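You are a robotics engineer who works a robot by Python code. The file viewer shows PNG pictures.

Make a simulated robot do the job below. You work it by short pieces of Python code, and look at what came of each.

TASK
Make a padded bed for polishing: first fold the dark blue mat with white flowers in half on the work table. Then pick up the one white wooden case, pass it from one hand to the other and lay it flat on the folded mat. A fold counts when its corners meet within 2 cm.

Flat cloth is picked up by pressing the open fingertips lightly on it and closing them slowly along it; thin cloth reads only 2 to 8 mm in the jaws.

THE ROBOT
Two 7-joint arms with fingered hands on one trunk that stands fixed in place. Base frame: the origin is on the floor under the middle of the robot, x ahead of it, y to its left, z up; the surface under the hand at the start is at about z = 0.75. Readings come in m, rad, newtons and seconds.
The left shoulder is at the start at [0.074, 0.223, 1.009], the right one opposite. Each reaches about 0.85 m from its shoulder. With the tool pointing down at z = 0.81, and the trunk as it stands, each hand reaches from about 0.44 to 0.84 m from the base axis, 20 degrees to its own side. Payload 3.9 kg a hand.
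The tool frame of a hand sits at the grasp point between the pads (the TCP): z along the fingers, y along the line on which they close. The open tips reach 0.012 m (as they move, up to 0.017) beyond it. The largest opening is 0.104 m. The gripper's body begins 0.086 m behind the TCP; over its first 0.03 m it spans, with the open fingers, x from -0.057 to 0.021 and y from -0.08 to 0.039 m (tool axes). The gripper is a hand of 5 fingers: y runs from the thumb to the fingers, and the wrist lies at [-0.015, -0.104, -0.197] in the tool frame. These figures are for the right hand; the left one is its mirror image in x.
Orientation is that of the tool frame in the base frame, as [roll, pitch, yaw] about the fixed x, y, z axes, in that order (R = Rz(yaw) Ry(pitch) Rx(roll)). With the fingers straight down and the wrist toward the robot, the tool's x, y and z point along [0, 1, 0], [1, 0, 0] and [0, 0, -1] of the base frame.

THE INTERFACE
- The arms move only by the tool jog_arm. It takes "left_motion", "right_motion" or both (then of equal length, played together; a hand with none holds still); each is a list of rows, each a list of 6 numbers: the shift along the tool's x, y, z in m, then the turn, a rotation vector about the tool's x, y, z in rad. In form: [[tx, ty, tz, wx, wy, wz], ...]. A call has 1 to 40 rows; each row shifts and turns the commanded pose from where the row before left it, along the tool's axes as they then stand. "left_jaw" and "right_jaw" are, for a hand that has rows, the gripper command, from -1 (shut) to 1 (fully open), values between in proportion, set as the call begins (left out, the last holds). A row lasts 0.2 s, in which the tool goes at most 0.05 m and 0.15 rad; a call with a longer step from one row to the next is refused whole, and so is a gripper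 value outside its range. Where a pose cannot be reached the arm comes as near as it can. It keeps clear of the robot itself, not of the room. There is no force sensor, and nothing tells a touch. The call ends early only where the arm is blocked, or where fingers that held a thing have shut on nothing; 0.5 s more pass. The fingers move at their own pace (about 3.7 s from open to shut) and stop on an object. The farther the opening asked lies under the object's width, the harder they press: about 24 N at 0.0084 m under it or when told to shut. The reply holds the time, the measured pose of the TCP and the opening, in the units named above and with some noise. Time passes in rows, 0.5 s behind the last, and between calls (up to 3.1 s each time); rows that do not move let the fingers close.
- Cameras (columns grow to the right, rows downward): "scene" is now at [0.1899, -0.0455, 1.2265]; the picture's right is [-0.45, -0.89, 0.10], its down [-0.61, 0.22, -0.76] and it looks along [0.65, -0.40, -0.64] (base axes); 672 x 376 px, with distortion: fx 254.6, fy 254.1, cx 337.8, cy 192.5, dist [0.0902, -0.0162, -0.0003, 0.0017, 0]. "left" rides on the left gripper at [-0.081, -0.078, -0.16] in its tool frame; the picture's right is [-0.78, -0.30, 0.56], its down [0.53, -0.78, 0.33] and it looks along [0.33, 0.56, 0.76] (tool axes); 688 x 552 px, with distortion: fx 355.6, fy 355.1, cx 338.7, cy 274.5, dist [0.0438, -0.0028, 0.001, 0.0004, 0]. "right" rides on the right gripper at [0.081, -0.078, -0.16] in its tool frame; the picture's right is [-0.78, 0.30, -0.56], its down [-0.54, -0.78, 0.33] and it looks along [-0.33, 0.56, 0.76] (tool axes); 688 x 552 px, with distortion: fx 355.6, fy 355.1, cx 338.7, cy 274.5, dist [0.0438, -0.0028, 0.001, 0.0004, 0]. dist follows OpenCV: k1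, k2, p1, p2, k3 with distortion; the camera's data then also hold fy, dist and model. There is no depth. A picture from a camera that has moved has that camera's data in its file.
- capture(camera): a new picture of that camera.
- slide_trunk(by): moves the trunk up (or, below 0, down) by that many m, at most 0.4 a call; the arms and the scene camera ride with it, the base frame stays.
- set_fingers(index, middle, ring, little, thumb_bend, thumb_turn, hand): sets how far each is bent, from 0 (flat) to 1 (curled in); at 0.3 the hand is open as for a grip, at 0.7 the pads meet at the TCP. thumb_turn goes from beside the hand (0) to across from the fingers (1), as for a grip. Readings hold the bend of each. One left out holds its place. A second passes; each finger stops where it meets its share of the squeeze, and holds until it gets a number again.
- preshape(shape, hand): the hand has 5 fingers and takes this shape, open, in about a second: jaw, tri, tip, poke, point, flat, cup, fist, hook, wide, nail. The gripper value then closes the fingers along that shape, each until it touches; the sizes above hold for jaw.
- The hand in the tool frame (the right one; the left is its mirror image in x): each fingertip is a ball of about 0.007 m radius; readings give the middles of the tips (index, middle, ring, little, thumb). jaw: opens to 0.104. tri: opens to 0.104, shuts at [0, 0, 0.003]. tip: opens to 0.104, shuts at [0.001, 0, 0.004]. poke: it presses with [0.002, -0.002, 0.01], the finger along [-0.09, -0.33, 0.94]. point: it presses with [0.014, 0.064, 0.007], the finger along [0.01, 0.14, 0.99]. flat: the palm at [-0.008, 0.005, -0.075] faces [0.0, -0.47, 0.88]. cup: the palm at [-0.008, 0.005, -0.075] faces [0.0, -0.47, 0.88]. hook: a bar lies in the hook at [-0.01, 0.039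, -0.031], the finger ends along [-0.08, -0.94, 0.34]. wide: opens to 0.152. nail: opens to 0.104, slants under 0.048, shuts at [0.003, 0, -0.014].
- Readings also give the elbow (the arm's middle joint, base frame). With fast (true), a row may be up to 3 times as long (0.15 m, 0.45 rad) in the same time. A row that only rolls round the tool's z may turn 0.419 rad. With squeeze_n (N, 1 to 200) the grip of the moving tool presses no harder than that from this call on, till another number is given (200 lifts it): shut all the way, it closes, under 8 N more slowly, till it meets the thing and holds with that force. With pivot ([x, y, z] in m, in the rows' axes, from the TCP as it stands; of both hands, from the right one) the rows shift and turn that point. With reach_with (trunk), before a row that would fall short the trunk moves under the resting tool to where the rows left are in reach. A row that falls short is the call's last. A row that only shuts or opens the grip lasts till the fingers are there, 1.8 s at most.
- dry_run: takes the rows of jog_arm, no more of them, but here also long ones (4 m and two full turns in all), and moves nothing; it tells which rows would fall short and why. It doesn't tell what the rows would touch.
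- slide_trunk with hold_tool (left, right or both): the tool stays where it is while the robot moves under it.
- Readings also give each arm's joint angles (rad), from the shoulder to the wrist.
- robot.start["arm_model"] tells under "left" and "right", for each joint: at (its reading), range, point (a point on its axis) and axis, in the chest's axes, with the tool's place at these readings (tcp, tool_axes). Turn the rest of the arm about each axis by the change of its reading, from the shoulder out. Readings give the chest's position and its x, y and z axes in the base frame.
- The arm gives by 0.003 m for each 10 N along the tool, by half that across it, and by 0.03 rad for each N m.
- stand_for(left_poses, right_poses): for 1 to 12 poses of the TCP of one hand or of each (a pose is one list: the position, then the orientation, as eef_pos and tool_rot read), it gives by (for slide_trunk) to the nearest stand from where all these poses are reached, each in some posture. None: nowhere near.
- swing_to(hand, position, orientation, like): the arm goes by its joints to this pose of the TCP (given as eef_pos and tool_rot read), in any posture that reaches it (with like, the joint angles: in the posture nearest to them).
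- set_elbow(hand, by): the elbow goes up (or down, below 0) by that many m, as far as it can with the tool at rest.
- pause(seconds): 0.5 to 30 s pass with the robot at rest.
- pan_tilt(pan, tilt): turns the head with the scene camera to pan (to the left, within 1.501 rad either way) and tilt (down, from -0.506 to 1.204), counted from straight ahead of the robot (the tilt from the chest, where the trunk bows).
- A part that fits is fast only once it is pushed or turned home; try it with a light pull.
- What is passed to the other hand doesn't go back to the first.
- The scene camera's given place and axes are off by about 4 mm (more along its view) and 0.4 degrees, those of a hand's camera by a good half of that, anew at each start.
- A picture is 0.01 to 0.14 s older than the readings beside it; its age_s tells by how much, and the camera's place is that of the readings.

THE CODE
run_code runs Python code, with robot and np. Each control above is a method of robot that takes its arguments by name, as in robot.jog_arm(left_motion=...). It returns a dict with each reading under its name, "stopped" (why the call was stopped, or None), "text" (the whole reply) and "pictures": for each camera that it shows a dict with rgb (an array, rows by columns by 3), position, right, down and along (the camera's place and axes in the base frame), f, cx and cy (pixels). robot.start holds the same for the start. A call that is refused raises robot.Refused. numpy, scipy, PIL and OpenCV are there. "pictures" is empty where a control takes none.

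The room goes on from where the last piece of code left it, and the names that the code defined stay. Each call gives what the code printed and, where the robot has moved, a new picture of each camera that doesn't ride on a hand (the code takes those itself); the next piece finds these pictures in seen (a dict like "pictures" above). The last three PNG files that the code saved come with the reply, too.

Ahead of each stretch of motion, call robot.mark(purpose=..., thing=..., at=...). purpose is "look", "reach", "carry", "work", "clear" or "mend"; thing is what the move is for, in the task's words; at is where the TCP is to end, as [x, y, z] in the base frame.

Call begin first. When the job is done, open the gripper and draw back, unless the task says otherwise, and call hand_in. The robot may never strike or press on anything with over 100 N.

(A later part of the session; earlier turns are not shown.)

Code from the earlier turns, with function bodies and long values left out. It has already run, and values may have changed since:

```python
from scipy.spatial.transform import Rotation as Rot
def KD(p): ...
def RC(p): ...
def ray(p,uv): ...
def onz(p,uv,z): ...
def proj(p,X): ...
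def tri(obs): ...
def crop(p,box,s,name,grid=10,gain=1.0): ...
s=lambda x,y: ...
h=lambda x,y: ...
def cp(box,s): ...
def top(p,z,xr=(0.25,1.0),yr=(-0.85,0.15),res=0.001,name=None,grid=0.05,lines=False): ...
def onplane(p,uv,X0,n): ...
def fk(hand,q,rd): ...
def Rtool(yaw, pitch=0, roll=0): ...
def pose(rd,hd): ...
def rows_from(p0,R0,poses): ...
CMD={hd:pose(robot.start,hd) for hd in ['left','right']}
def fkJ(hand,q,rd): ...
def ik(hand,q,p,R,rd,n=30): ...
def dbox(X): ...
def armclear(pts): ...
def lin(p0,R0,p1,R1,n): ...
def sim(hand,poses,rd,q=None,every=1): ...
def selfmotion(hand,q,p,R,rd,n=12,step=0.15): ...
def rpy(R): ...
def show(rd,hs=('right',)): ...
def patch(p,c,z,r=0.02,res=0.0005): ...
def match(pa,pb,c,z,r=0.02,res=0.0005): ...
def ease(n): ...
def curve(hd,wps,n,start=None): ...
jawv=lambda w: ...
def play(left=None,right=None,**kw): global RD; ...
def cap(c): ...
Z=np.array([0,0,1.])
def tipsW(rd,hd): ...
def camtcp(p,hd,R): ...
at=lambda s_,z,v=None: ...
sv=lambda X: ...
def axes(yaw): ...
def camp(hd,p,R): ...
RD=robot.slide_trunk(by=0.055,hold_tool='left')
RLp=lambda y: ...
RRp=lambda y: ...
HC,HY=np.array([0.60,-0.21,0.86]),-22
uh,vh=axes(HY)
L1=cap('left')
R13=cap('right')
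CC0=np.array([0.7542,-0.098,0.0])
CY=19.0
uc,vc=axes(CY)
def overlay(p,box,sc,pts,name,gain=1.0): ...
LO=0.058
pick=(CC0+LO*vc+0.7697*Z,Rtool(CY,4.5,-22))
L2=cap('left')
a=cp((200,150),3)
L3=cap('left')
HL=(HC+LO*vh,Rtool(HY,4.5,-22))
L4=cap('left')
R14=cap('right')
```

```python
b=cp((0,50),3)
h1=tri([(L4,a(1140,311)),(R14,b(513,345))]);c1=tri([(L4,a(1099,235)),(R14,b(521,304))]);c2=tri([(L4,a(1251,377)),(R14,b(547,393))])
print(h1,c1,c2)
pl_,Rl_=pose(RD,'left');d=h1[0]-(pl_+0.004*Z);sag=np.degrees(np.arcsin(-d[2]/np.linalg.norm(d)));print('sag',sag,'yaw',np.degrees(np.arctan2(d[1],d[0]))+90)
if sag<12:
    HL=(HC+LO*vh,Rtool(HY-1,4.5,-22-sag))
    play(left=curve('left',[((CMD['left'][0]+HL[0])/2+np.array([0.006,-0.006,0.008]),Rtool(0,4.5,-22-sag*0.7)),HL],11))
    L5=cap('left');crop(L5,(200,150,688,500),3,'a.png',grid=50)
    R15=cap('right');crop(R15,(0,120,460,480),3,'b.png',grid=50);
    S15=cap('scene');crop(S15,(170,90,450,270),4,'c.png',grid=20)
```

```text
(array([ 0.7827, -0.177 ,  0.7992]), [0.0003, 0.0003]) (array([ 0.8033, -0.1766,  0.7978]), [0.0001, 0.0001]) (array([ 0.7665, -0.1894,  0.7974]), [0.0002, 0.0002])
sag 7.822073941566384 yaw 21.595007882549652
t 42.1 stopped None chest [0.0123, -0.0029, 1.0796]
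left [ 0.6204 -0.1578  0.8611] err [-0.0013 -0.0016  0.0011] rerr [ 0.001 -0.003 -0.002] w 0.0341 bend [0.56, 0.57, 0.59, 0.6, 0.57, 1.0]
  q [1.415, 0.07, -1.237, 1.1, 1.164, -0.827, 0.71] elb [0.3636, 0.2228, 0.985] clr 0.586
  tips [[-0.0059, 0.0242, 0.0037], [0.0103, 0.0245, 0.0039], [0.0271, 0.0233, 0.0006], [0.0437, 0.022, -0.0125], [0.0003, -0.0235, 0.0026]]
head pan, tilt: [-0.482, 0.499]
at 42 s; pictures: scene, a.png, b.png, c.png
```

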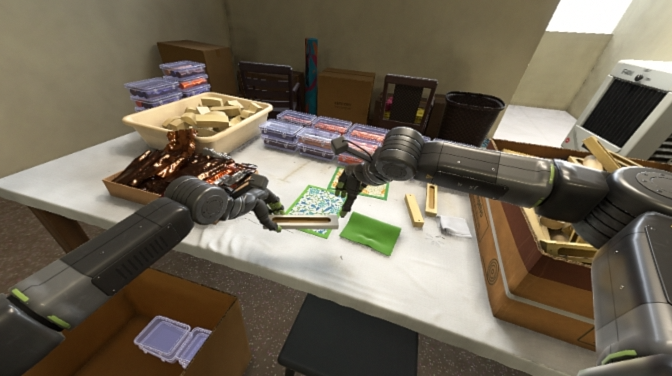

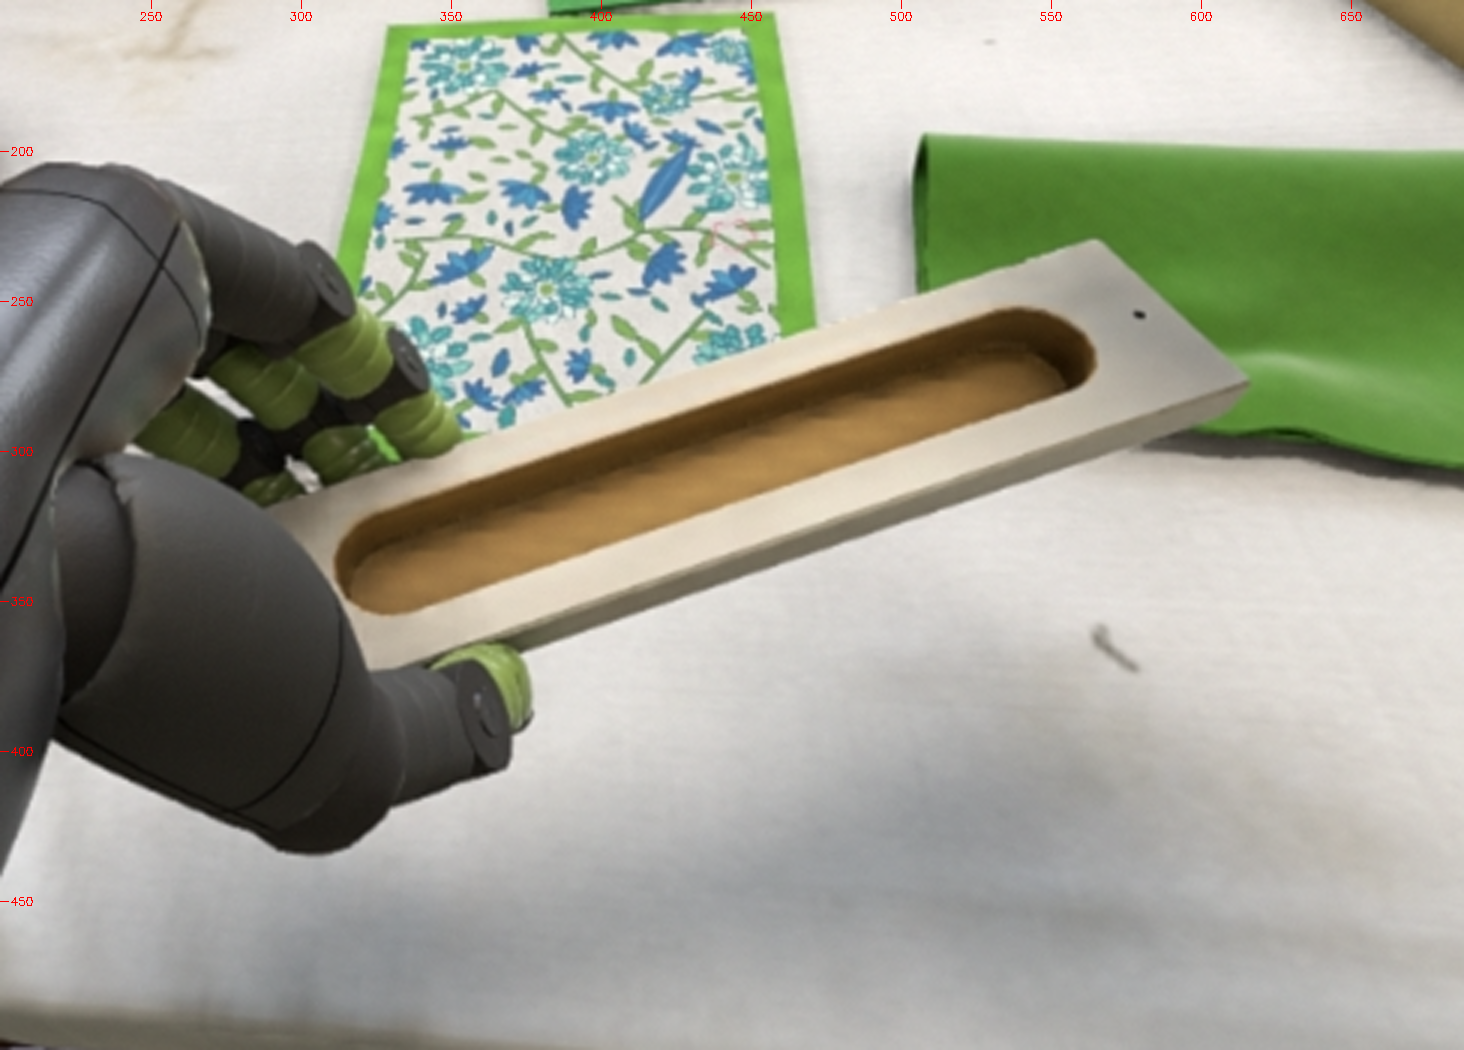

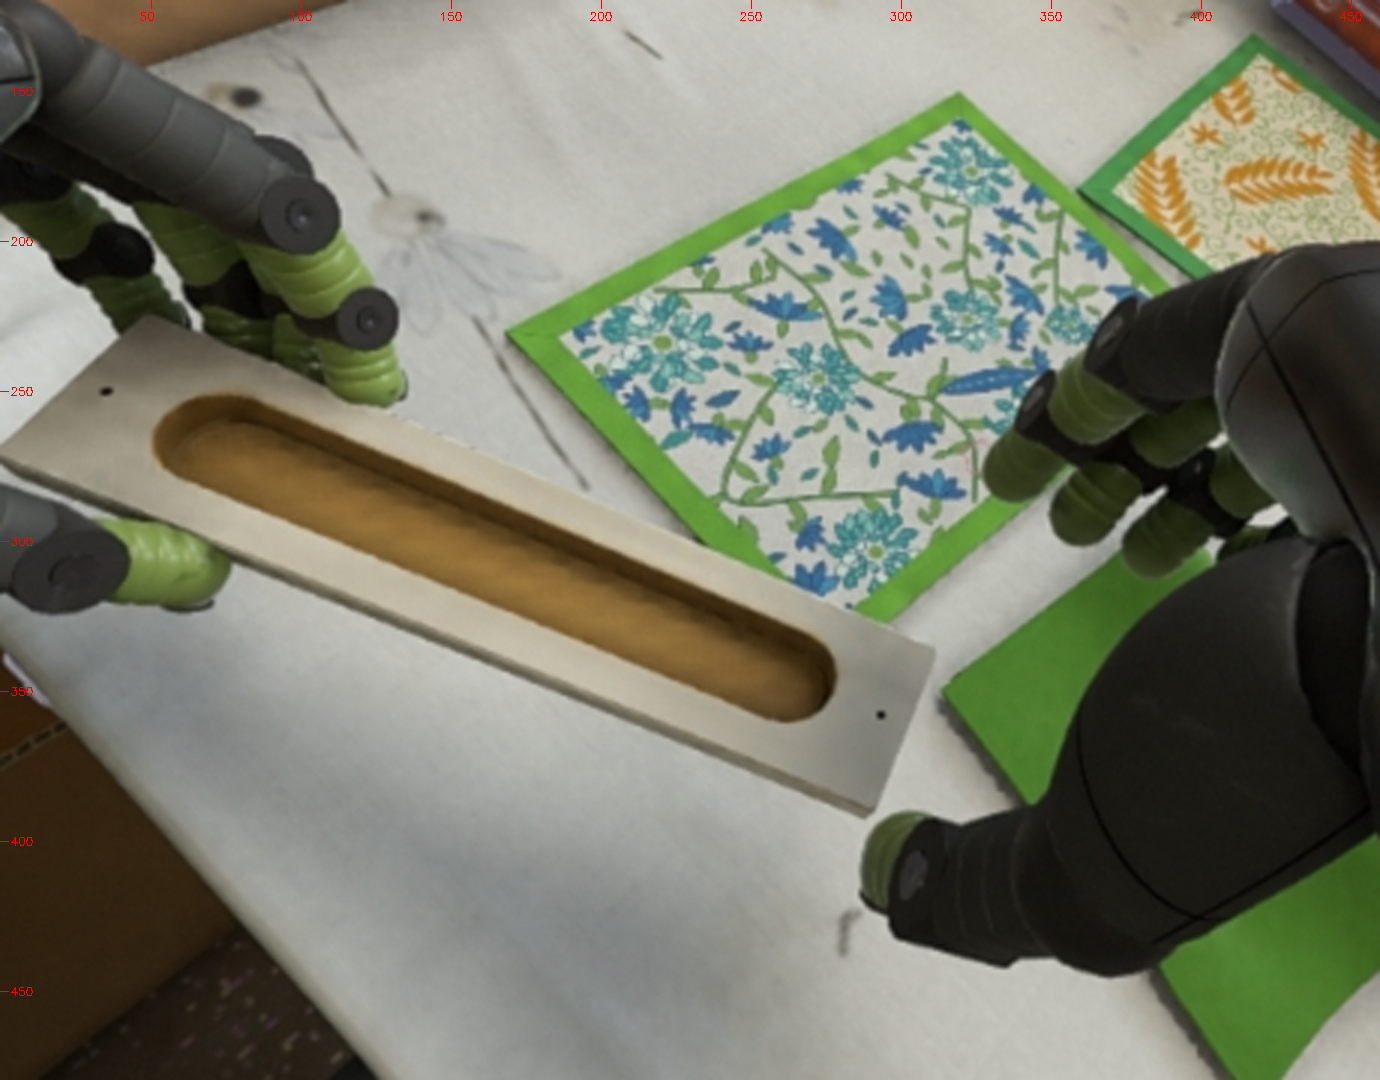

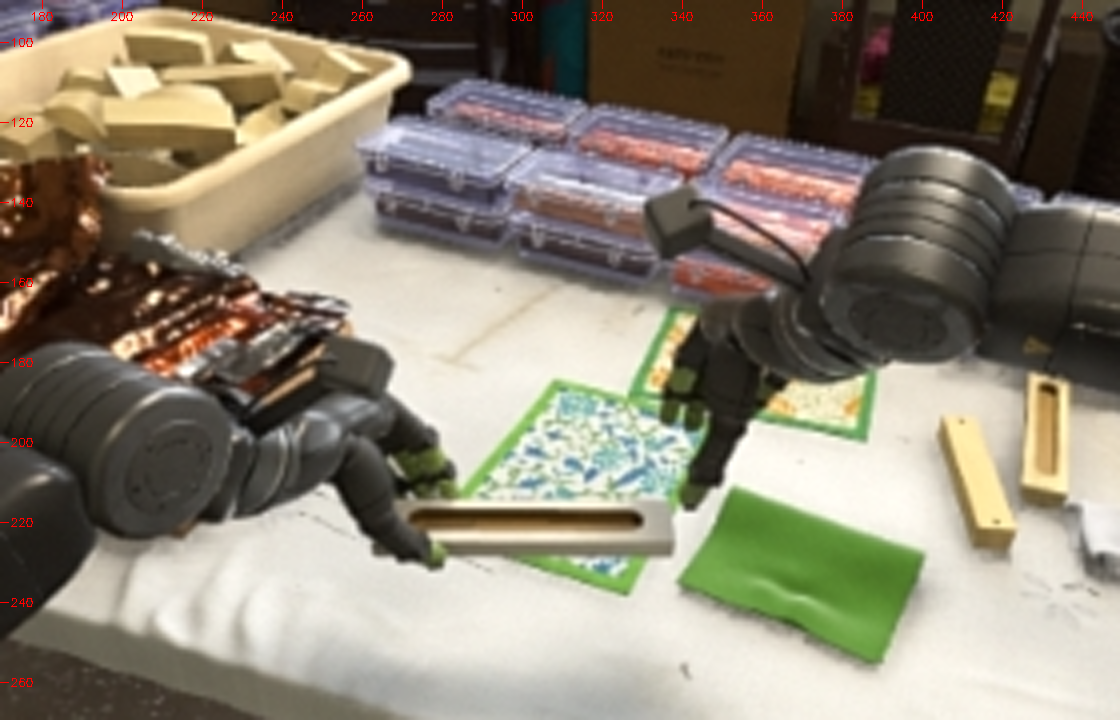

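```python
from scipy.optimize import least_squares
# case frame: x across (far +), y along (left +), z up; origin at the middle of the top face
LN,WD,HH=0.092,0.0186,0.0852
KP={'h1':(0,-HH,0),'h2':(0,HH,0),'c1':(WD,-LN,0),'c2':(-WD,-LN,0),'c3':(-WD,LN,0),'c4':(WD,LN,0)}
def fitcase(obs,x0):
    def res(x):
        R=Rot.from_euler('xyz',x[3:],degrees=True).as_matrix()
        return np.concatenate([proj(p,x[:3]+R@np.array(KP[k]))[0]-np.array(uv) for p,k,uv in obs])
    r=least_squares(res,x0,x_scale=[.001]*3+[1]*3);print('fit',r.x,'res',r.fun.round(1));return r.x
b=cp((0,120),3)
oL=[(L5,'h1',a(1139,315)),(L5,'c1',a(1097,237)),(L5,'c2',a(1250,380))]
oR=[(R15,'h1',b(881,715)),(R15,'h2',b(106,391)),(R15,'c1',b(937,649)),(R15,'c2',b(873,811)),(R15,'c4',b(150,313))]
xc=fitcase(oL+oR,[0.6,-0.21,0.864,0,0,-21])
fitcase(oR,xc)
print(tri([(L5,a(1139,315)),(R15,b(881,715))]))
Rc=Rot.from_euler('xyz',xc[3:],degrees=True).as_matrix()
print('left tips in case frame',(tipsW(RD,'left')-xc[:3])@Rc)
tipsC=np.array([[0.0059,0.0242,0.004],[-0.0105,0.0245,0.0039],[-0.0271,0.0235,0],[-0.043,0.023,-0.0125],[0,-0.024,0.003]])
for ro,rr in [(0.04,15),(0.035,15),(0.03,16),(0.035,12),(0.04,12),(0.025,18)]:
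    Rr=Rc@Rtool(0,2,rr);pr_=xc[:3]+Rc@np.array([0,-ro,-0.002])
    print(ro,rr,np.linalg.norm(camp('left',*pose(RD,'left'))-camp('right',pr_,Rr)),((pr_+tipsC@Rr.T-xc[:3])@Rc)[:,2])
```

```text
fit [  0.6034  -0.2088   0.8647  -1.0566  -0.7514 -22.8927] res [-0.6  0.2  1.6  0.7 -0.3 -0.7 -0.8 -0.3  1.1  0.1  0.3  0.8  0.3 -0.9 -1.2 -0. ]
fit [  0.6025  -0.2082   0.8679  -2.9772   0.7037 -23.6136] res [-0.8 -0.3  0.6 -0.3  1.   0.6 -0.  -0.3 -0.7  0.3]
(array([ 0.5701, -0.2878,  0.8661]), [0.0, 0.0])
left tips in case frame [[ 0.0199  0.0467 -0.0014]
 [ 0.0208  0.0607 -0.0094]
 [ 0.0199  0.077  -0.0147]
 [ 0.0185  0.0979 -0.0114]
 [-0.0275  0.0527 -0.0065]]
0.04 15 0.0642799007513337 [-0.0035 -0.0076 -0.0082 -0.0003 -0.0057]
0.035 15 0.05933799994824154 [-0.0035 -0.0076 -0.0082 -0.0003 -0.0057]
0.03 16 0.05742500312791349 [-0.0034 -0.0078 -0.0086 -0.001  -0.0057]
0.035 12 0.050426049588285435 [-0.0038 -0.0071 -0.0068  0.0021 -0.0058]
0.04 12 0.05533843578985734 [-0.0038 -0.0071 -0.0068  0.0021 -0.0058]
0.025 18 0.05858084799024846 [-0.0031 -0.0081 -0.0095 -0.0026 -0.0057]
at 42 s; pictures: none, as the robot has not moved
```

```python
RO=0.036
Rc=Rot.from_euler('xyz',[-1.5,0,-23.1],degrees=True).as_matrix();pc=np.array([0.6032,-0.2087,0.865])
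HR=(pc+Rc@np.array([0,-RO,-0.0028]),Rc@Rtool(0,1.5,16))
print(np.linalg.norm(camp('left',*pose(RD,'left'))-camp('right',*HR)))
robot.mark(purpose='reach',thing='white wooden case',at=HR[0].tolist())
play(right=curve('right',[(HR[0]+Rc@np.array([0,-0.018,0.026]),HR[1]),HR],9))
R16=cap('right');crop(R16,(0,120,460,480),3,'b.png',grid=50);
L6=cap('left');crop(L6,(200,150,688,500),3,'a.png',grid=50)
print((tipsW(RD,'right')-pc)@Rc)
```

```text
0.06239652787514152
t 44.3 stopped None chest [0.0126, -0.0026, 1.0795]
right [ 0.5878 -0.2431  0.8659] err [-0.0013 -0.0012  0.0028] rerr [0.004 0.003 0.003] w 0.0618 bend [0.46, 0.46, 0.47, 0.46, 0.47, 1.0]
  q [1.813, 0.948, -1.777, 1.845, -2.201, 1.093, -1.56] elb [0.255, -0.4817, 1.0909] clr 0.143
  tips [[0.0052, 0.038, 0.0044], [-0.0114, 0.0381, 0.0038], [-0.0273, 0.038, -0.0004], [-0.0417, 0.0397, -0.013], [-0.0003, -0.0389, 0.0029]]
head pan, tilt: [-0.482, 0.499]
[[ 0.0374 -0.0315 -0.002 ]
 [ 0.0376 -0.0477 -0.0061]
 [ 0.0374 -0.0641 -0.0065]
 [ 0.0389 -0.0814  0.0017]
 [-0.0395 -0.0371 -0.0038]]
at 44 s; pictures: scene, b.png, a.png
```

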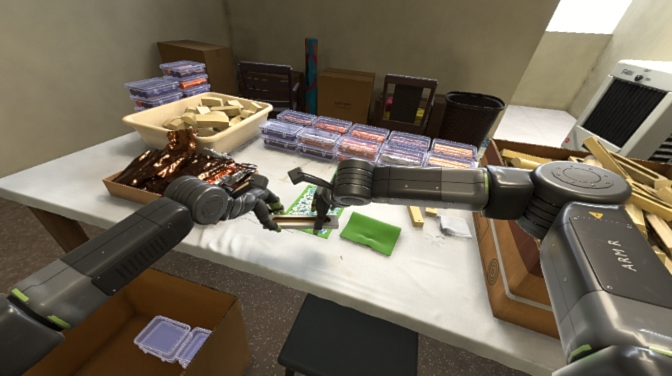

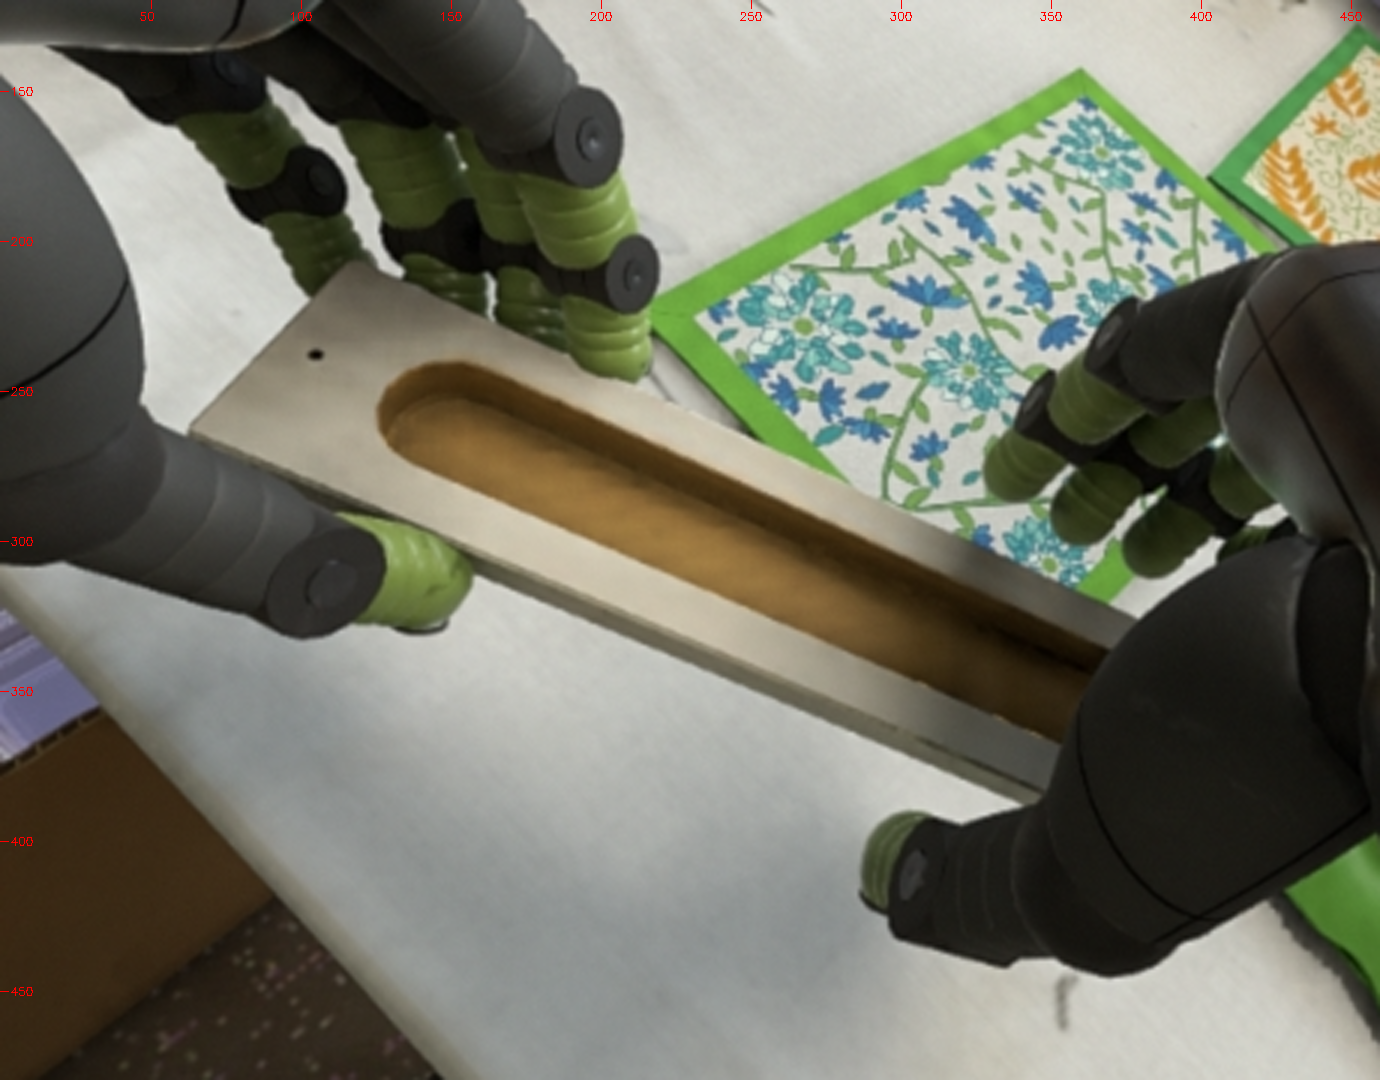

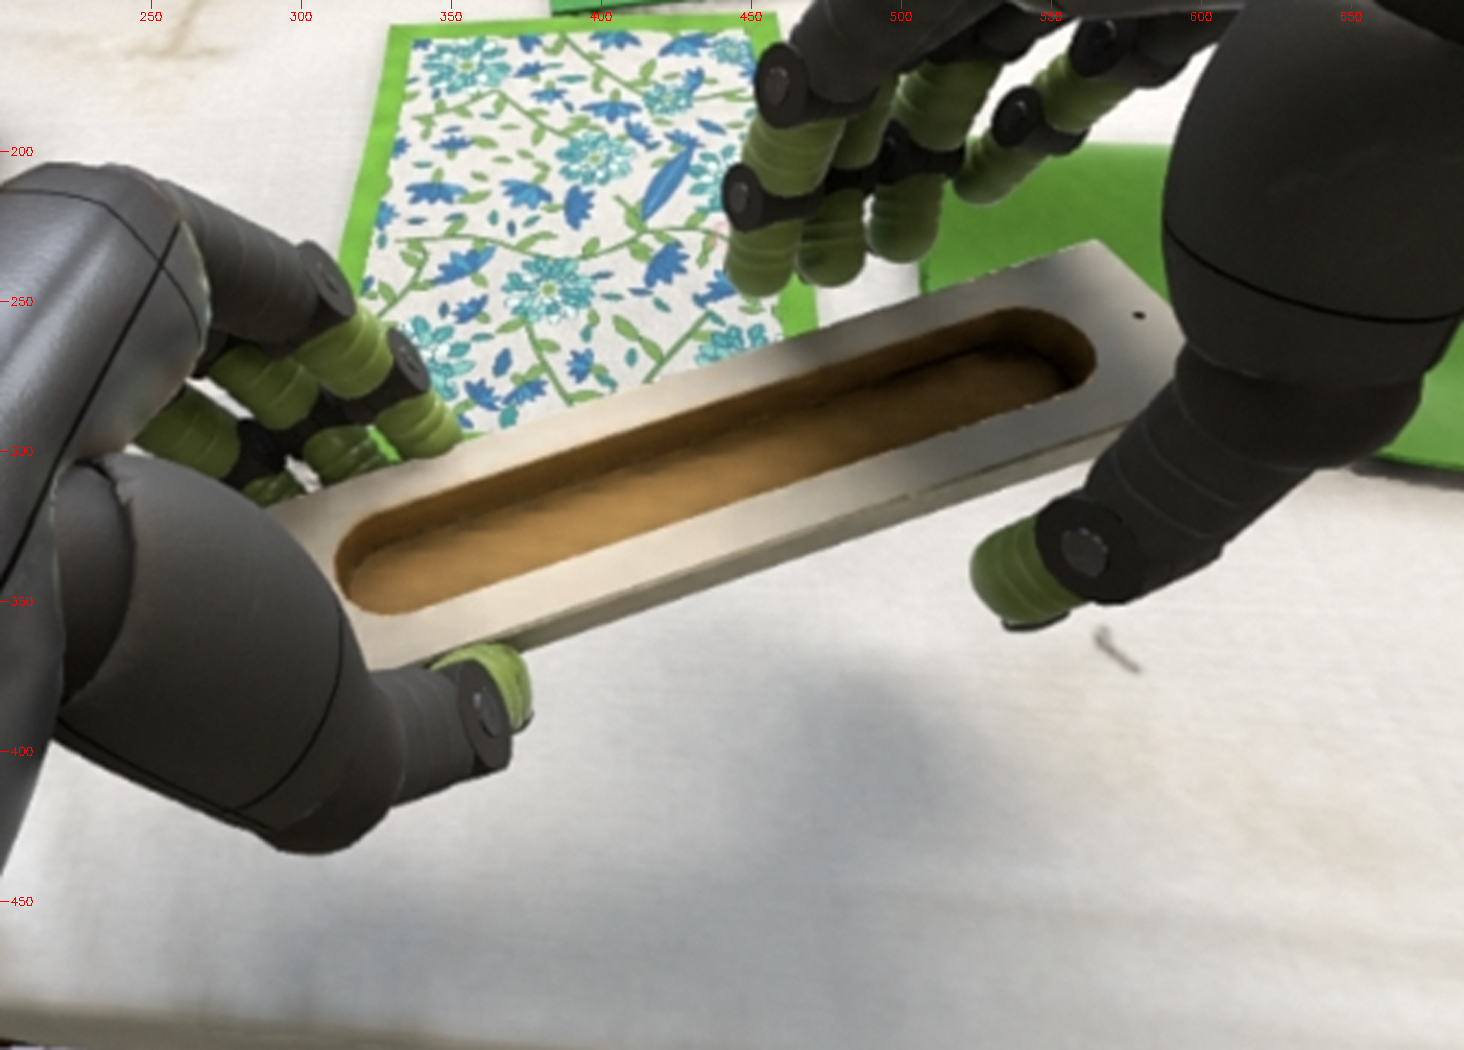

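```python
xc2=fitcase([(L6,'h1',a(1139,315)),(L6,'c1',a(1097,237)),(R16,'h2',b(316,355)),(R16,'c4',b(353,258)),(R16,'c3',b(188,428))]+oR+oL,xc)
Rc2=Rot.from_euler('xyz',xc2[3:],degrees=True).as_matrix()
print((tipsW(RD,'right')-xc2[:3])@Rc2, camtcp(R16,'right',pose(RD,'right')[1]))
print('seen tips',(tri([(L6,a(760,266)),(R16,b(1014,471))])[0]-xc2[:3])@Rc2)
d=Rc@np.array([0.0005,0,-0.0028])
play(right=[(HR[0]+d*f,HR[1]) for f in (0.6,1,1,1,1,1,1)],right_jaw=jawv(0.026),squeeze_n=22)
R17=cap('right');crop(R17,(0,120,460,480),3,'b.png',grid=50);
L7=cap('left');crop(L7,(200,150,688,500),3,'a.png',grid=50)
print((tipsW(RD,'right')-xc2[:3])@Rc2,RD['left_width'])
```

```text
fit [  0.6034  -0.2084   0.8653  -0.8929  -0.529  -22.7814] res [-0.   0.3  2.1  0.8  1.4  0.7 -0.3  1.5  1.6 -0.9 -1.2 -0.8 -0.5 -0.5 -0.1  0.4 -0.1 -1.3 -2.7 -0.6 -1.1 -0.   1.1  0.6 -0.7 -1. ]
[[ 0.0371 -0.0321 -0.0023]
 [ 0.0371 -0.0483 -0.0062]
 [ 0.0369 -0.0647 -0.0064]
 [ 0.0384 -0.082   0.0019]
 [-0.0398 -0.0373 -0.0033]] [ 0.5875 -0.2434  0.8648]
seen tips [ 0.0357 -0.0281  0.0031]
t 46.1 stopped None chest [0.0125, -0.0026, 1.0796]
right [ 0.5884 -0.2431  0.863 ] err [-0.0011 -0.001   0.0027] rerr [ 0.005  0.001 -0.001] w 0.031 bend [0.58, 0.58, 0.58, 0.6, 0.55, 1.0]
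  q [1.808, 0.948, -1.777, 1.841, -2.204, 1.086, -1.56] elb [0.2586, -0.48, 1.0895] clr 0.143
  tips [[0.0064, 0.0229, 0.004], [-0.0111, 0.0232, 0.0045], [-0.0279, 0.023, -0.0014], [-0.0419, 0.0228, -0.0124], [-0.0002, -0.0276, 0.0028]]
head pan, tilt: [-0.482, 0.499]
[[ 0.0225 -0.0306 -0.0047]
 [ 0.0228 -0.0473 -0.0099]
 [ 0.0226 -0.0651 -0.0086]
 [ 0.0222 -0.0815 -0.0018]
 [-0.028  -0.0371 -0.006 ]] 0.034
at 46 s; pictures: scene, b.png, a.png
```

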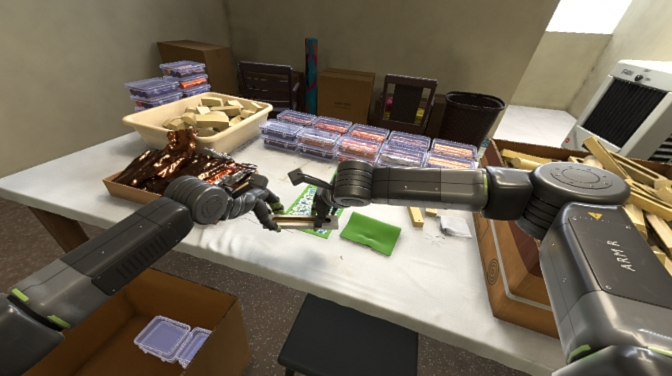

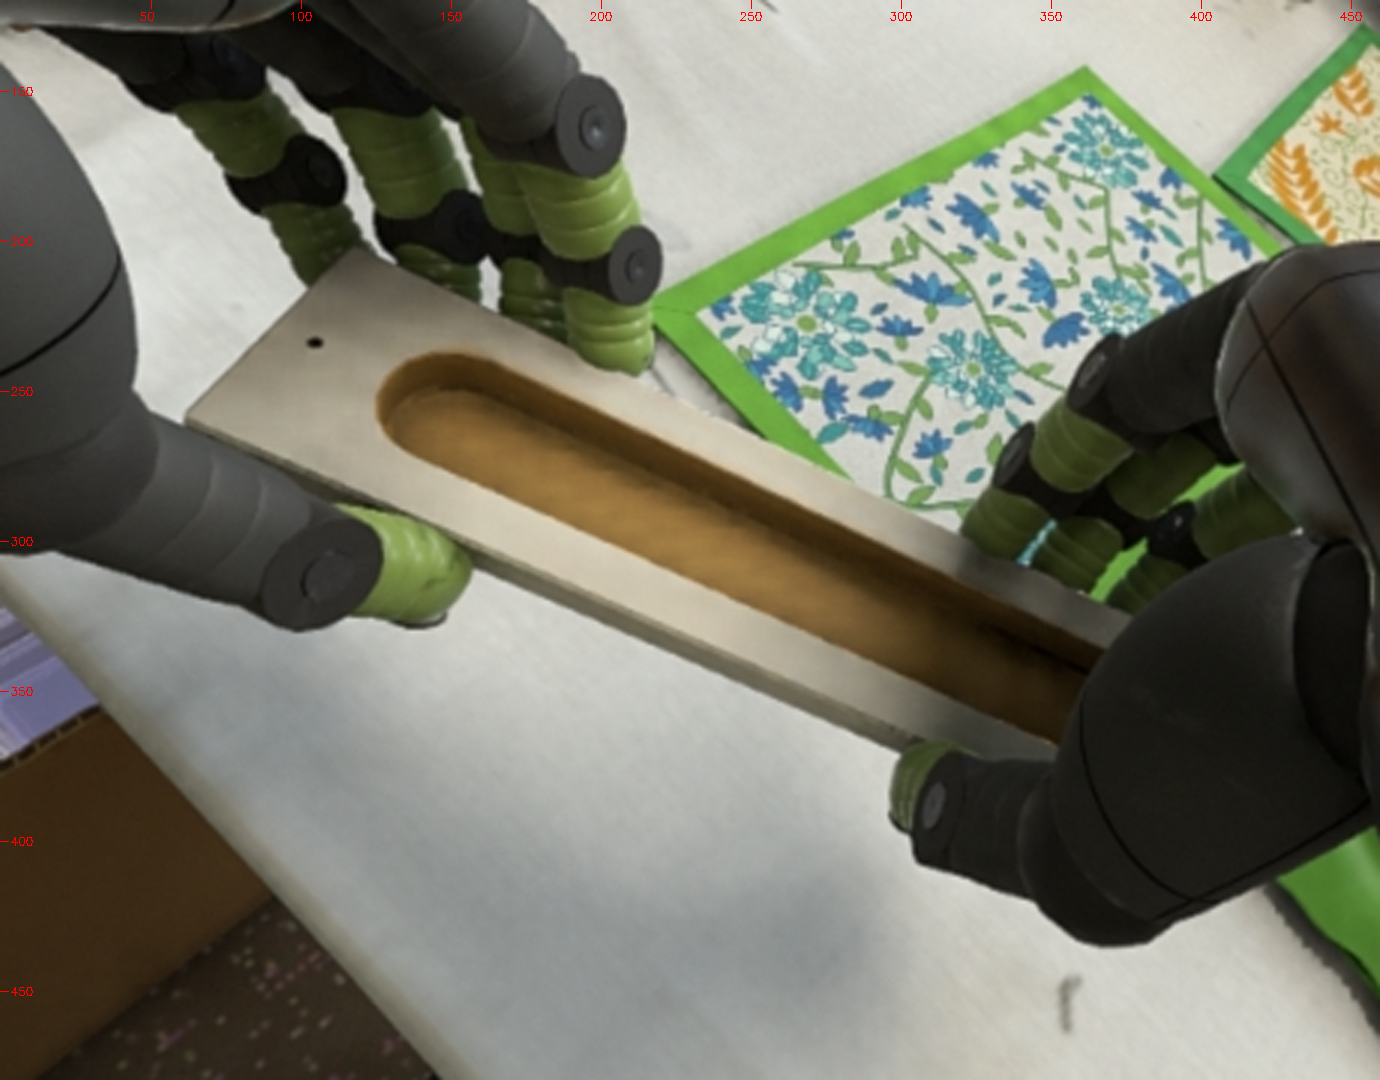

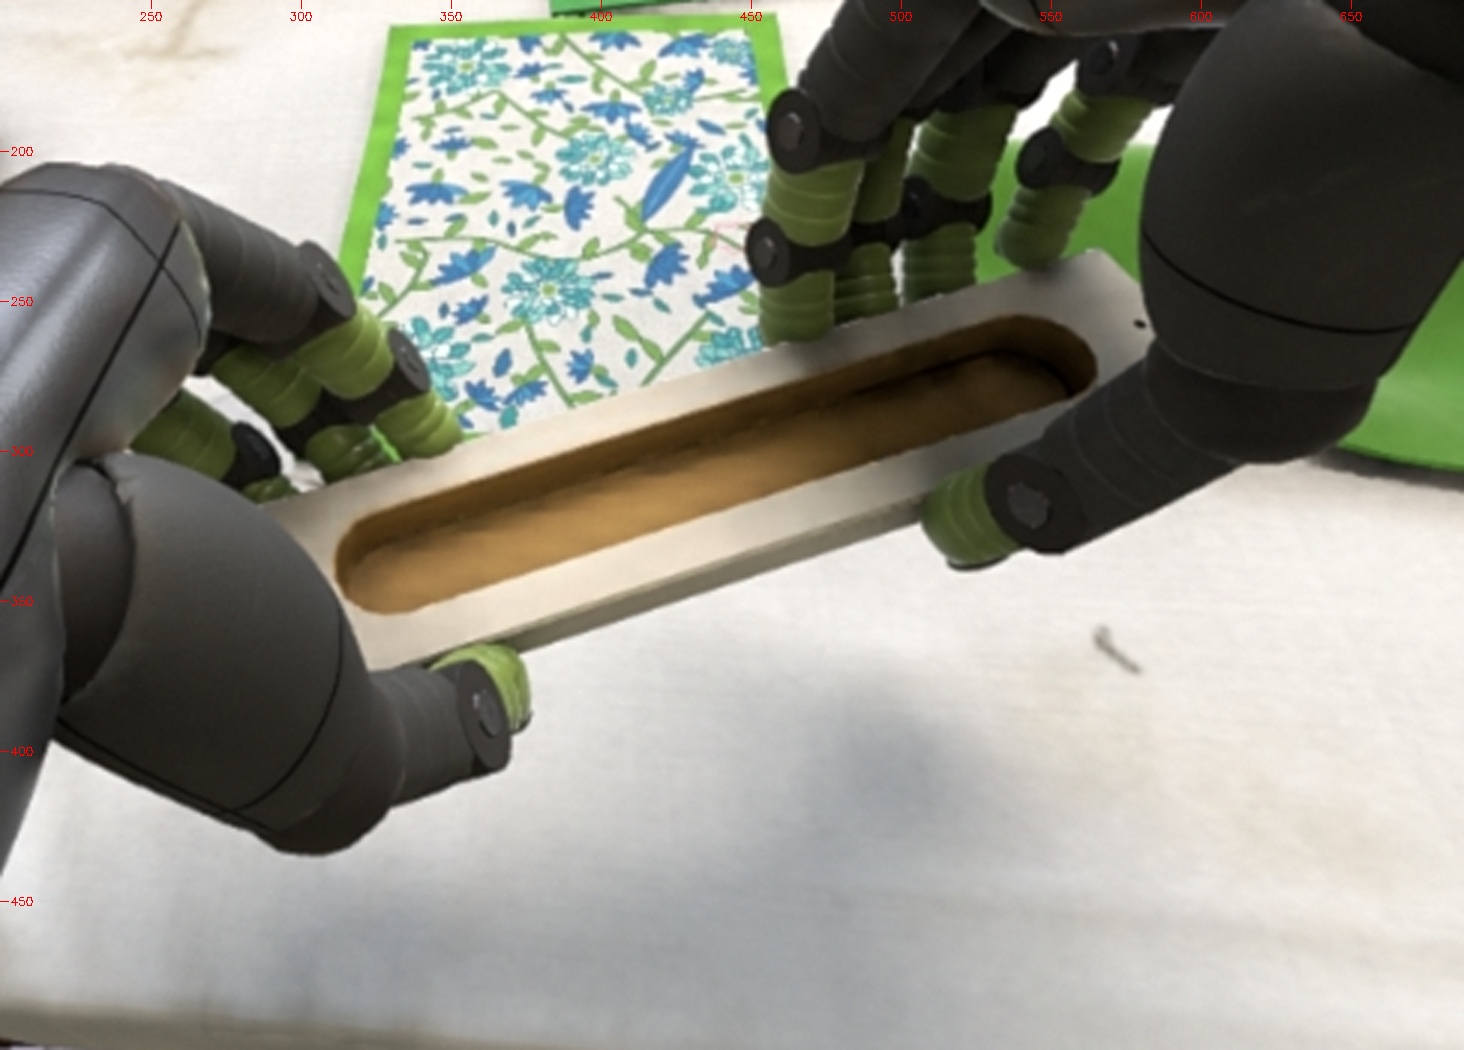

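```python
RD=robot.pause(seconds=0.5);show(RD,('left','right'))
L8=cap('left');crop(L8,(420,200,620,370),6,'a.png',grid=50)
```

```text
t 46.6 stopped None chest [0.0125, -0.0026, 1.0796]
left [ 0.6208 -0.1576  0.8612] err [-0.0009 -0.0014  0.0012] rerr [ 0.001 -0.005 -0.002] w 0.034 bend [0.56, 0.57, 0.59, 0.6, 0.57, 1.0]
  q [1.415, 0.07, -1.237, 1.098, 1.164, -0.827, 0.712] elb [0.3636, 0.2228, 0.985] clr 0.587
  tips [[-0.0059, 0.0242, 0.0037], [0.0103, 0.0245, 0.0039], [0.0283, 0.0214, 0.0004], [0.0437, 0.022, -0.0125], [0.0003, -0.0235, 0.0026]]
right [ 0.5884 -0.2431  0.863 ] err [-0.0011 -0.001   0.0027] rerr [0.004 0.002 0.001] w 0.0318 bend [0.58, 0.58, 0.58, 0.6, 0.55, 1.0]
  q [1.808, 0.948, -1.777, 1.843, -2.204, 1.086, -1.56] elb [0.2586, -0.48, 1.0895] clr 0.142
  tips [[0.0064, 0.0229, 0.004], [-0.0111, 0.0232, 0.0045], [-0.0274, 0.0226, -0.0002], [-0.0417, 0.0222, -0.0119], [-0.0002, -0.0276, 0.0028]]
at 47 s; pictures: scene, a.png
```

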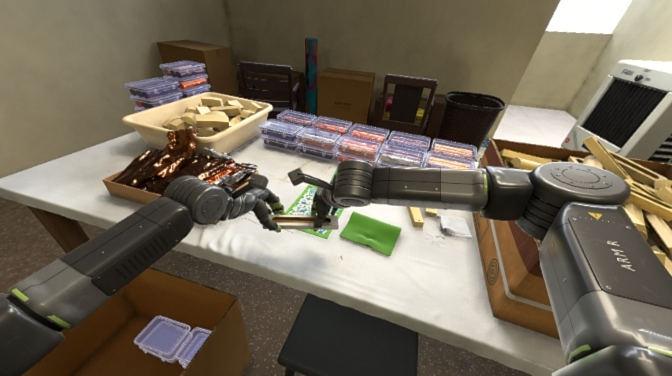

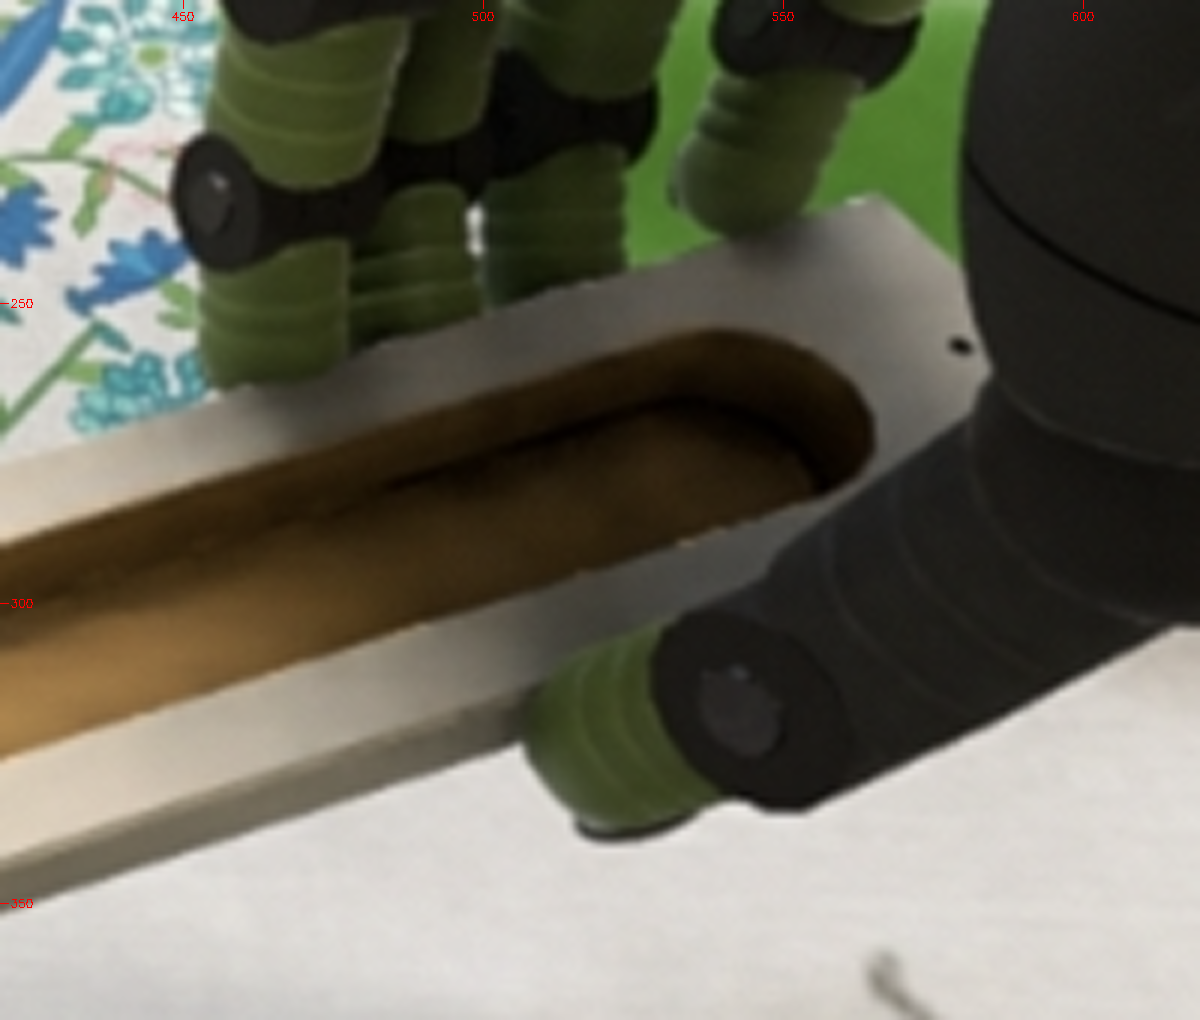

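```python
pL,RL=CMD['left']
back=(pL-0.10*RL[:,2]+0.015*vh-0.01*uh,Rtool(-33,4.5,-29))
print(back[0]);sim('left',lin(pL,RL,*back,3),RD)
pl=[(pL,RL)]*4+curve('left',[(pL-0.035*RL[:,2]+0.004*vh,RL),back],8)
robot.mark(purpose='clear',thing='white wooden case',at=back[0].tolist())
play(left=pl,right=[CMD['right']]*len(pl),left_jaw=jawv(0.075),right_jaw=jawv(0.0225))
R18=cap('right');crop(R18,(0,120,460,480),3,'b.png',grid=50);
L9=cap('left');crop(L9,(200,100,688,450),3,'a.png',grid=50)
```

```text
[ 0.6312 -0.0901  0.9465]
[ 0.625 -0.134  0.889] [ 1.45  0.11 -1.2   1.09  1.28 -0.88  0.57] e0.000 elb [0.369 0.24  0.999] wr [0.569 0.017 1.044] clr 0.614
[ 0.628 -0.112  0.918] [ 1.49  0.14 -1.16  1.08  1.39 -0.95  0.45] e0.000 elb [0.371 0.252 1.013] wr [0.581 0.041 1.074] clr 0.642
[ 0.631 -0.09   0.946] [ 1.54  0.17 -1.11  1.05  1.48 -1.03  0.33] e0.000 elb [0.373 0.26  1.028] wr [0.592 0.065 1.103] clr 0.670
t 50.6 stopped None chest [0.0138, -0.0008, 1.0797]
left [ 0.6308 -0.0915  0.9483] err [-0.0004 -0.0014  0.0018] rerr [ 0.002 -0.004  0.003] w 0.0762 bend [0.41, 0.41, 0.41, 0.44, 0.41, 0.99]
  q [1.538, 0.173, -1.105, 1.065, 1.477, -1.033, 0.335] elb [0.3682, 0.2619, 1.028] clr 0.672
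  tips [[-0.0058, 0.0445, 0.0039], [0.0107, 0.0453, 0.0038], [0.0282, 0.0453, 0.0], [0.0423, 0.0428, -0.0121], [0.0001, -0.0466, 0.0037]]
right [ 0.5886 -0.2431  0.8628] err [-0.0009 -0.001   0.0025] rerr [0.004 0.001 0.002] w 0.0313 bend [0.58, 0.58, 0.59, 0.61, 0.55, 1.0]
  q [1.808, 0.948, -1.777, 1.841, -2.206, 1.087, -1.557] elb [0.2587, -0.4763, 1.0884] clr 0.143
  tips [[0.0063, 0.0222, 0.0037], [-0.0111, 0.0232, 0.0045], [-0.0274, 0.0226, -0.0002], [-0.0417, 0.0222, -0.0119], [0.0005, -0.026, 0.0025]]
head pan, tilt: [-0.482, 0.499]
at 51 s; pictures: scene, b.png, a.png
```

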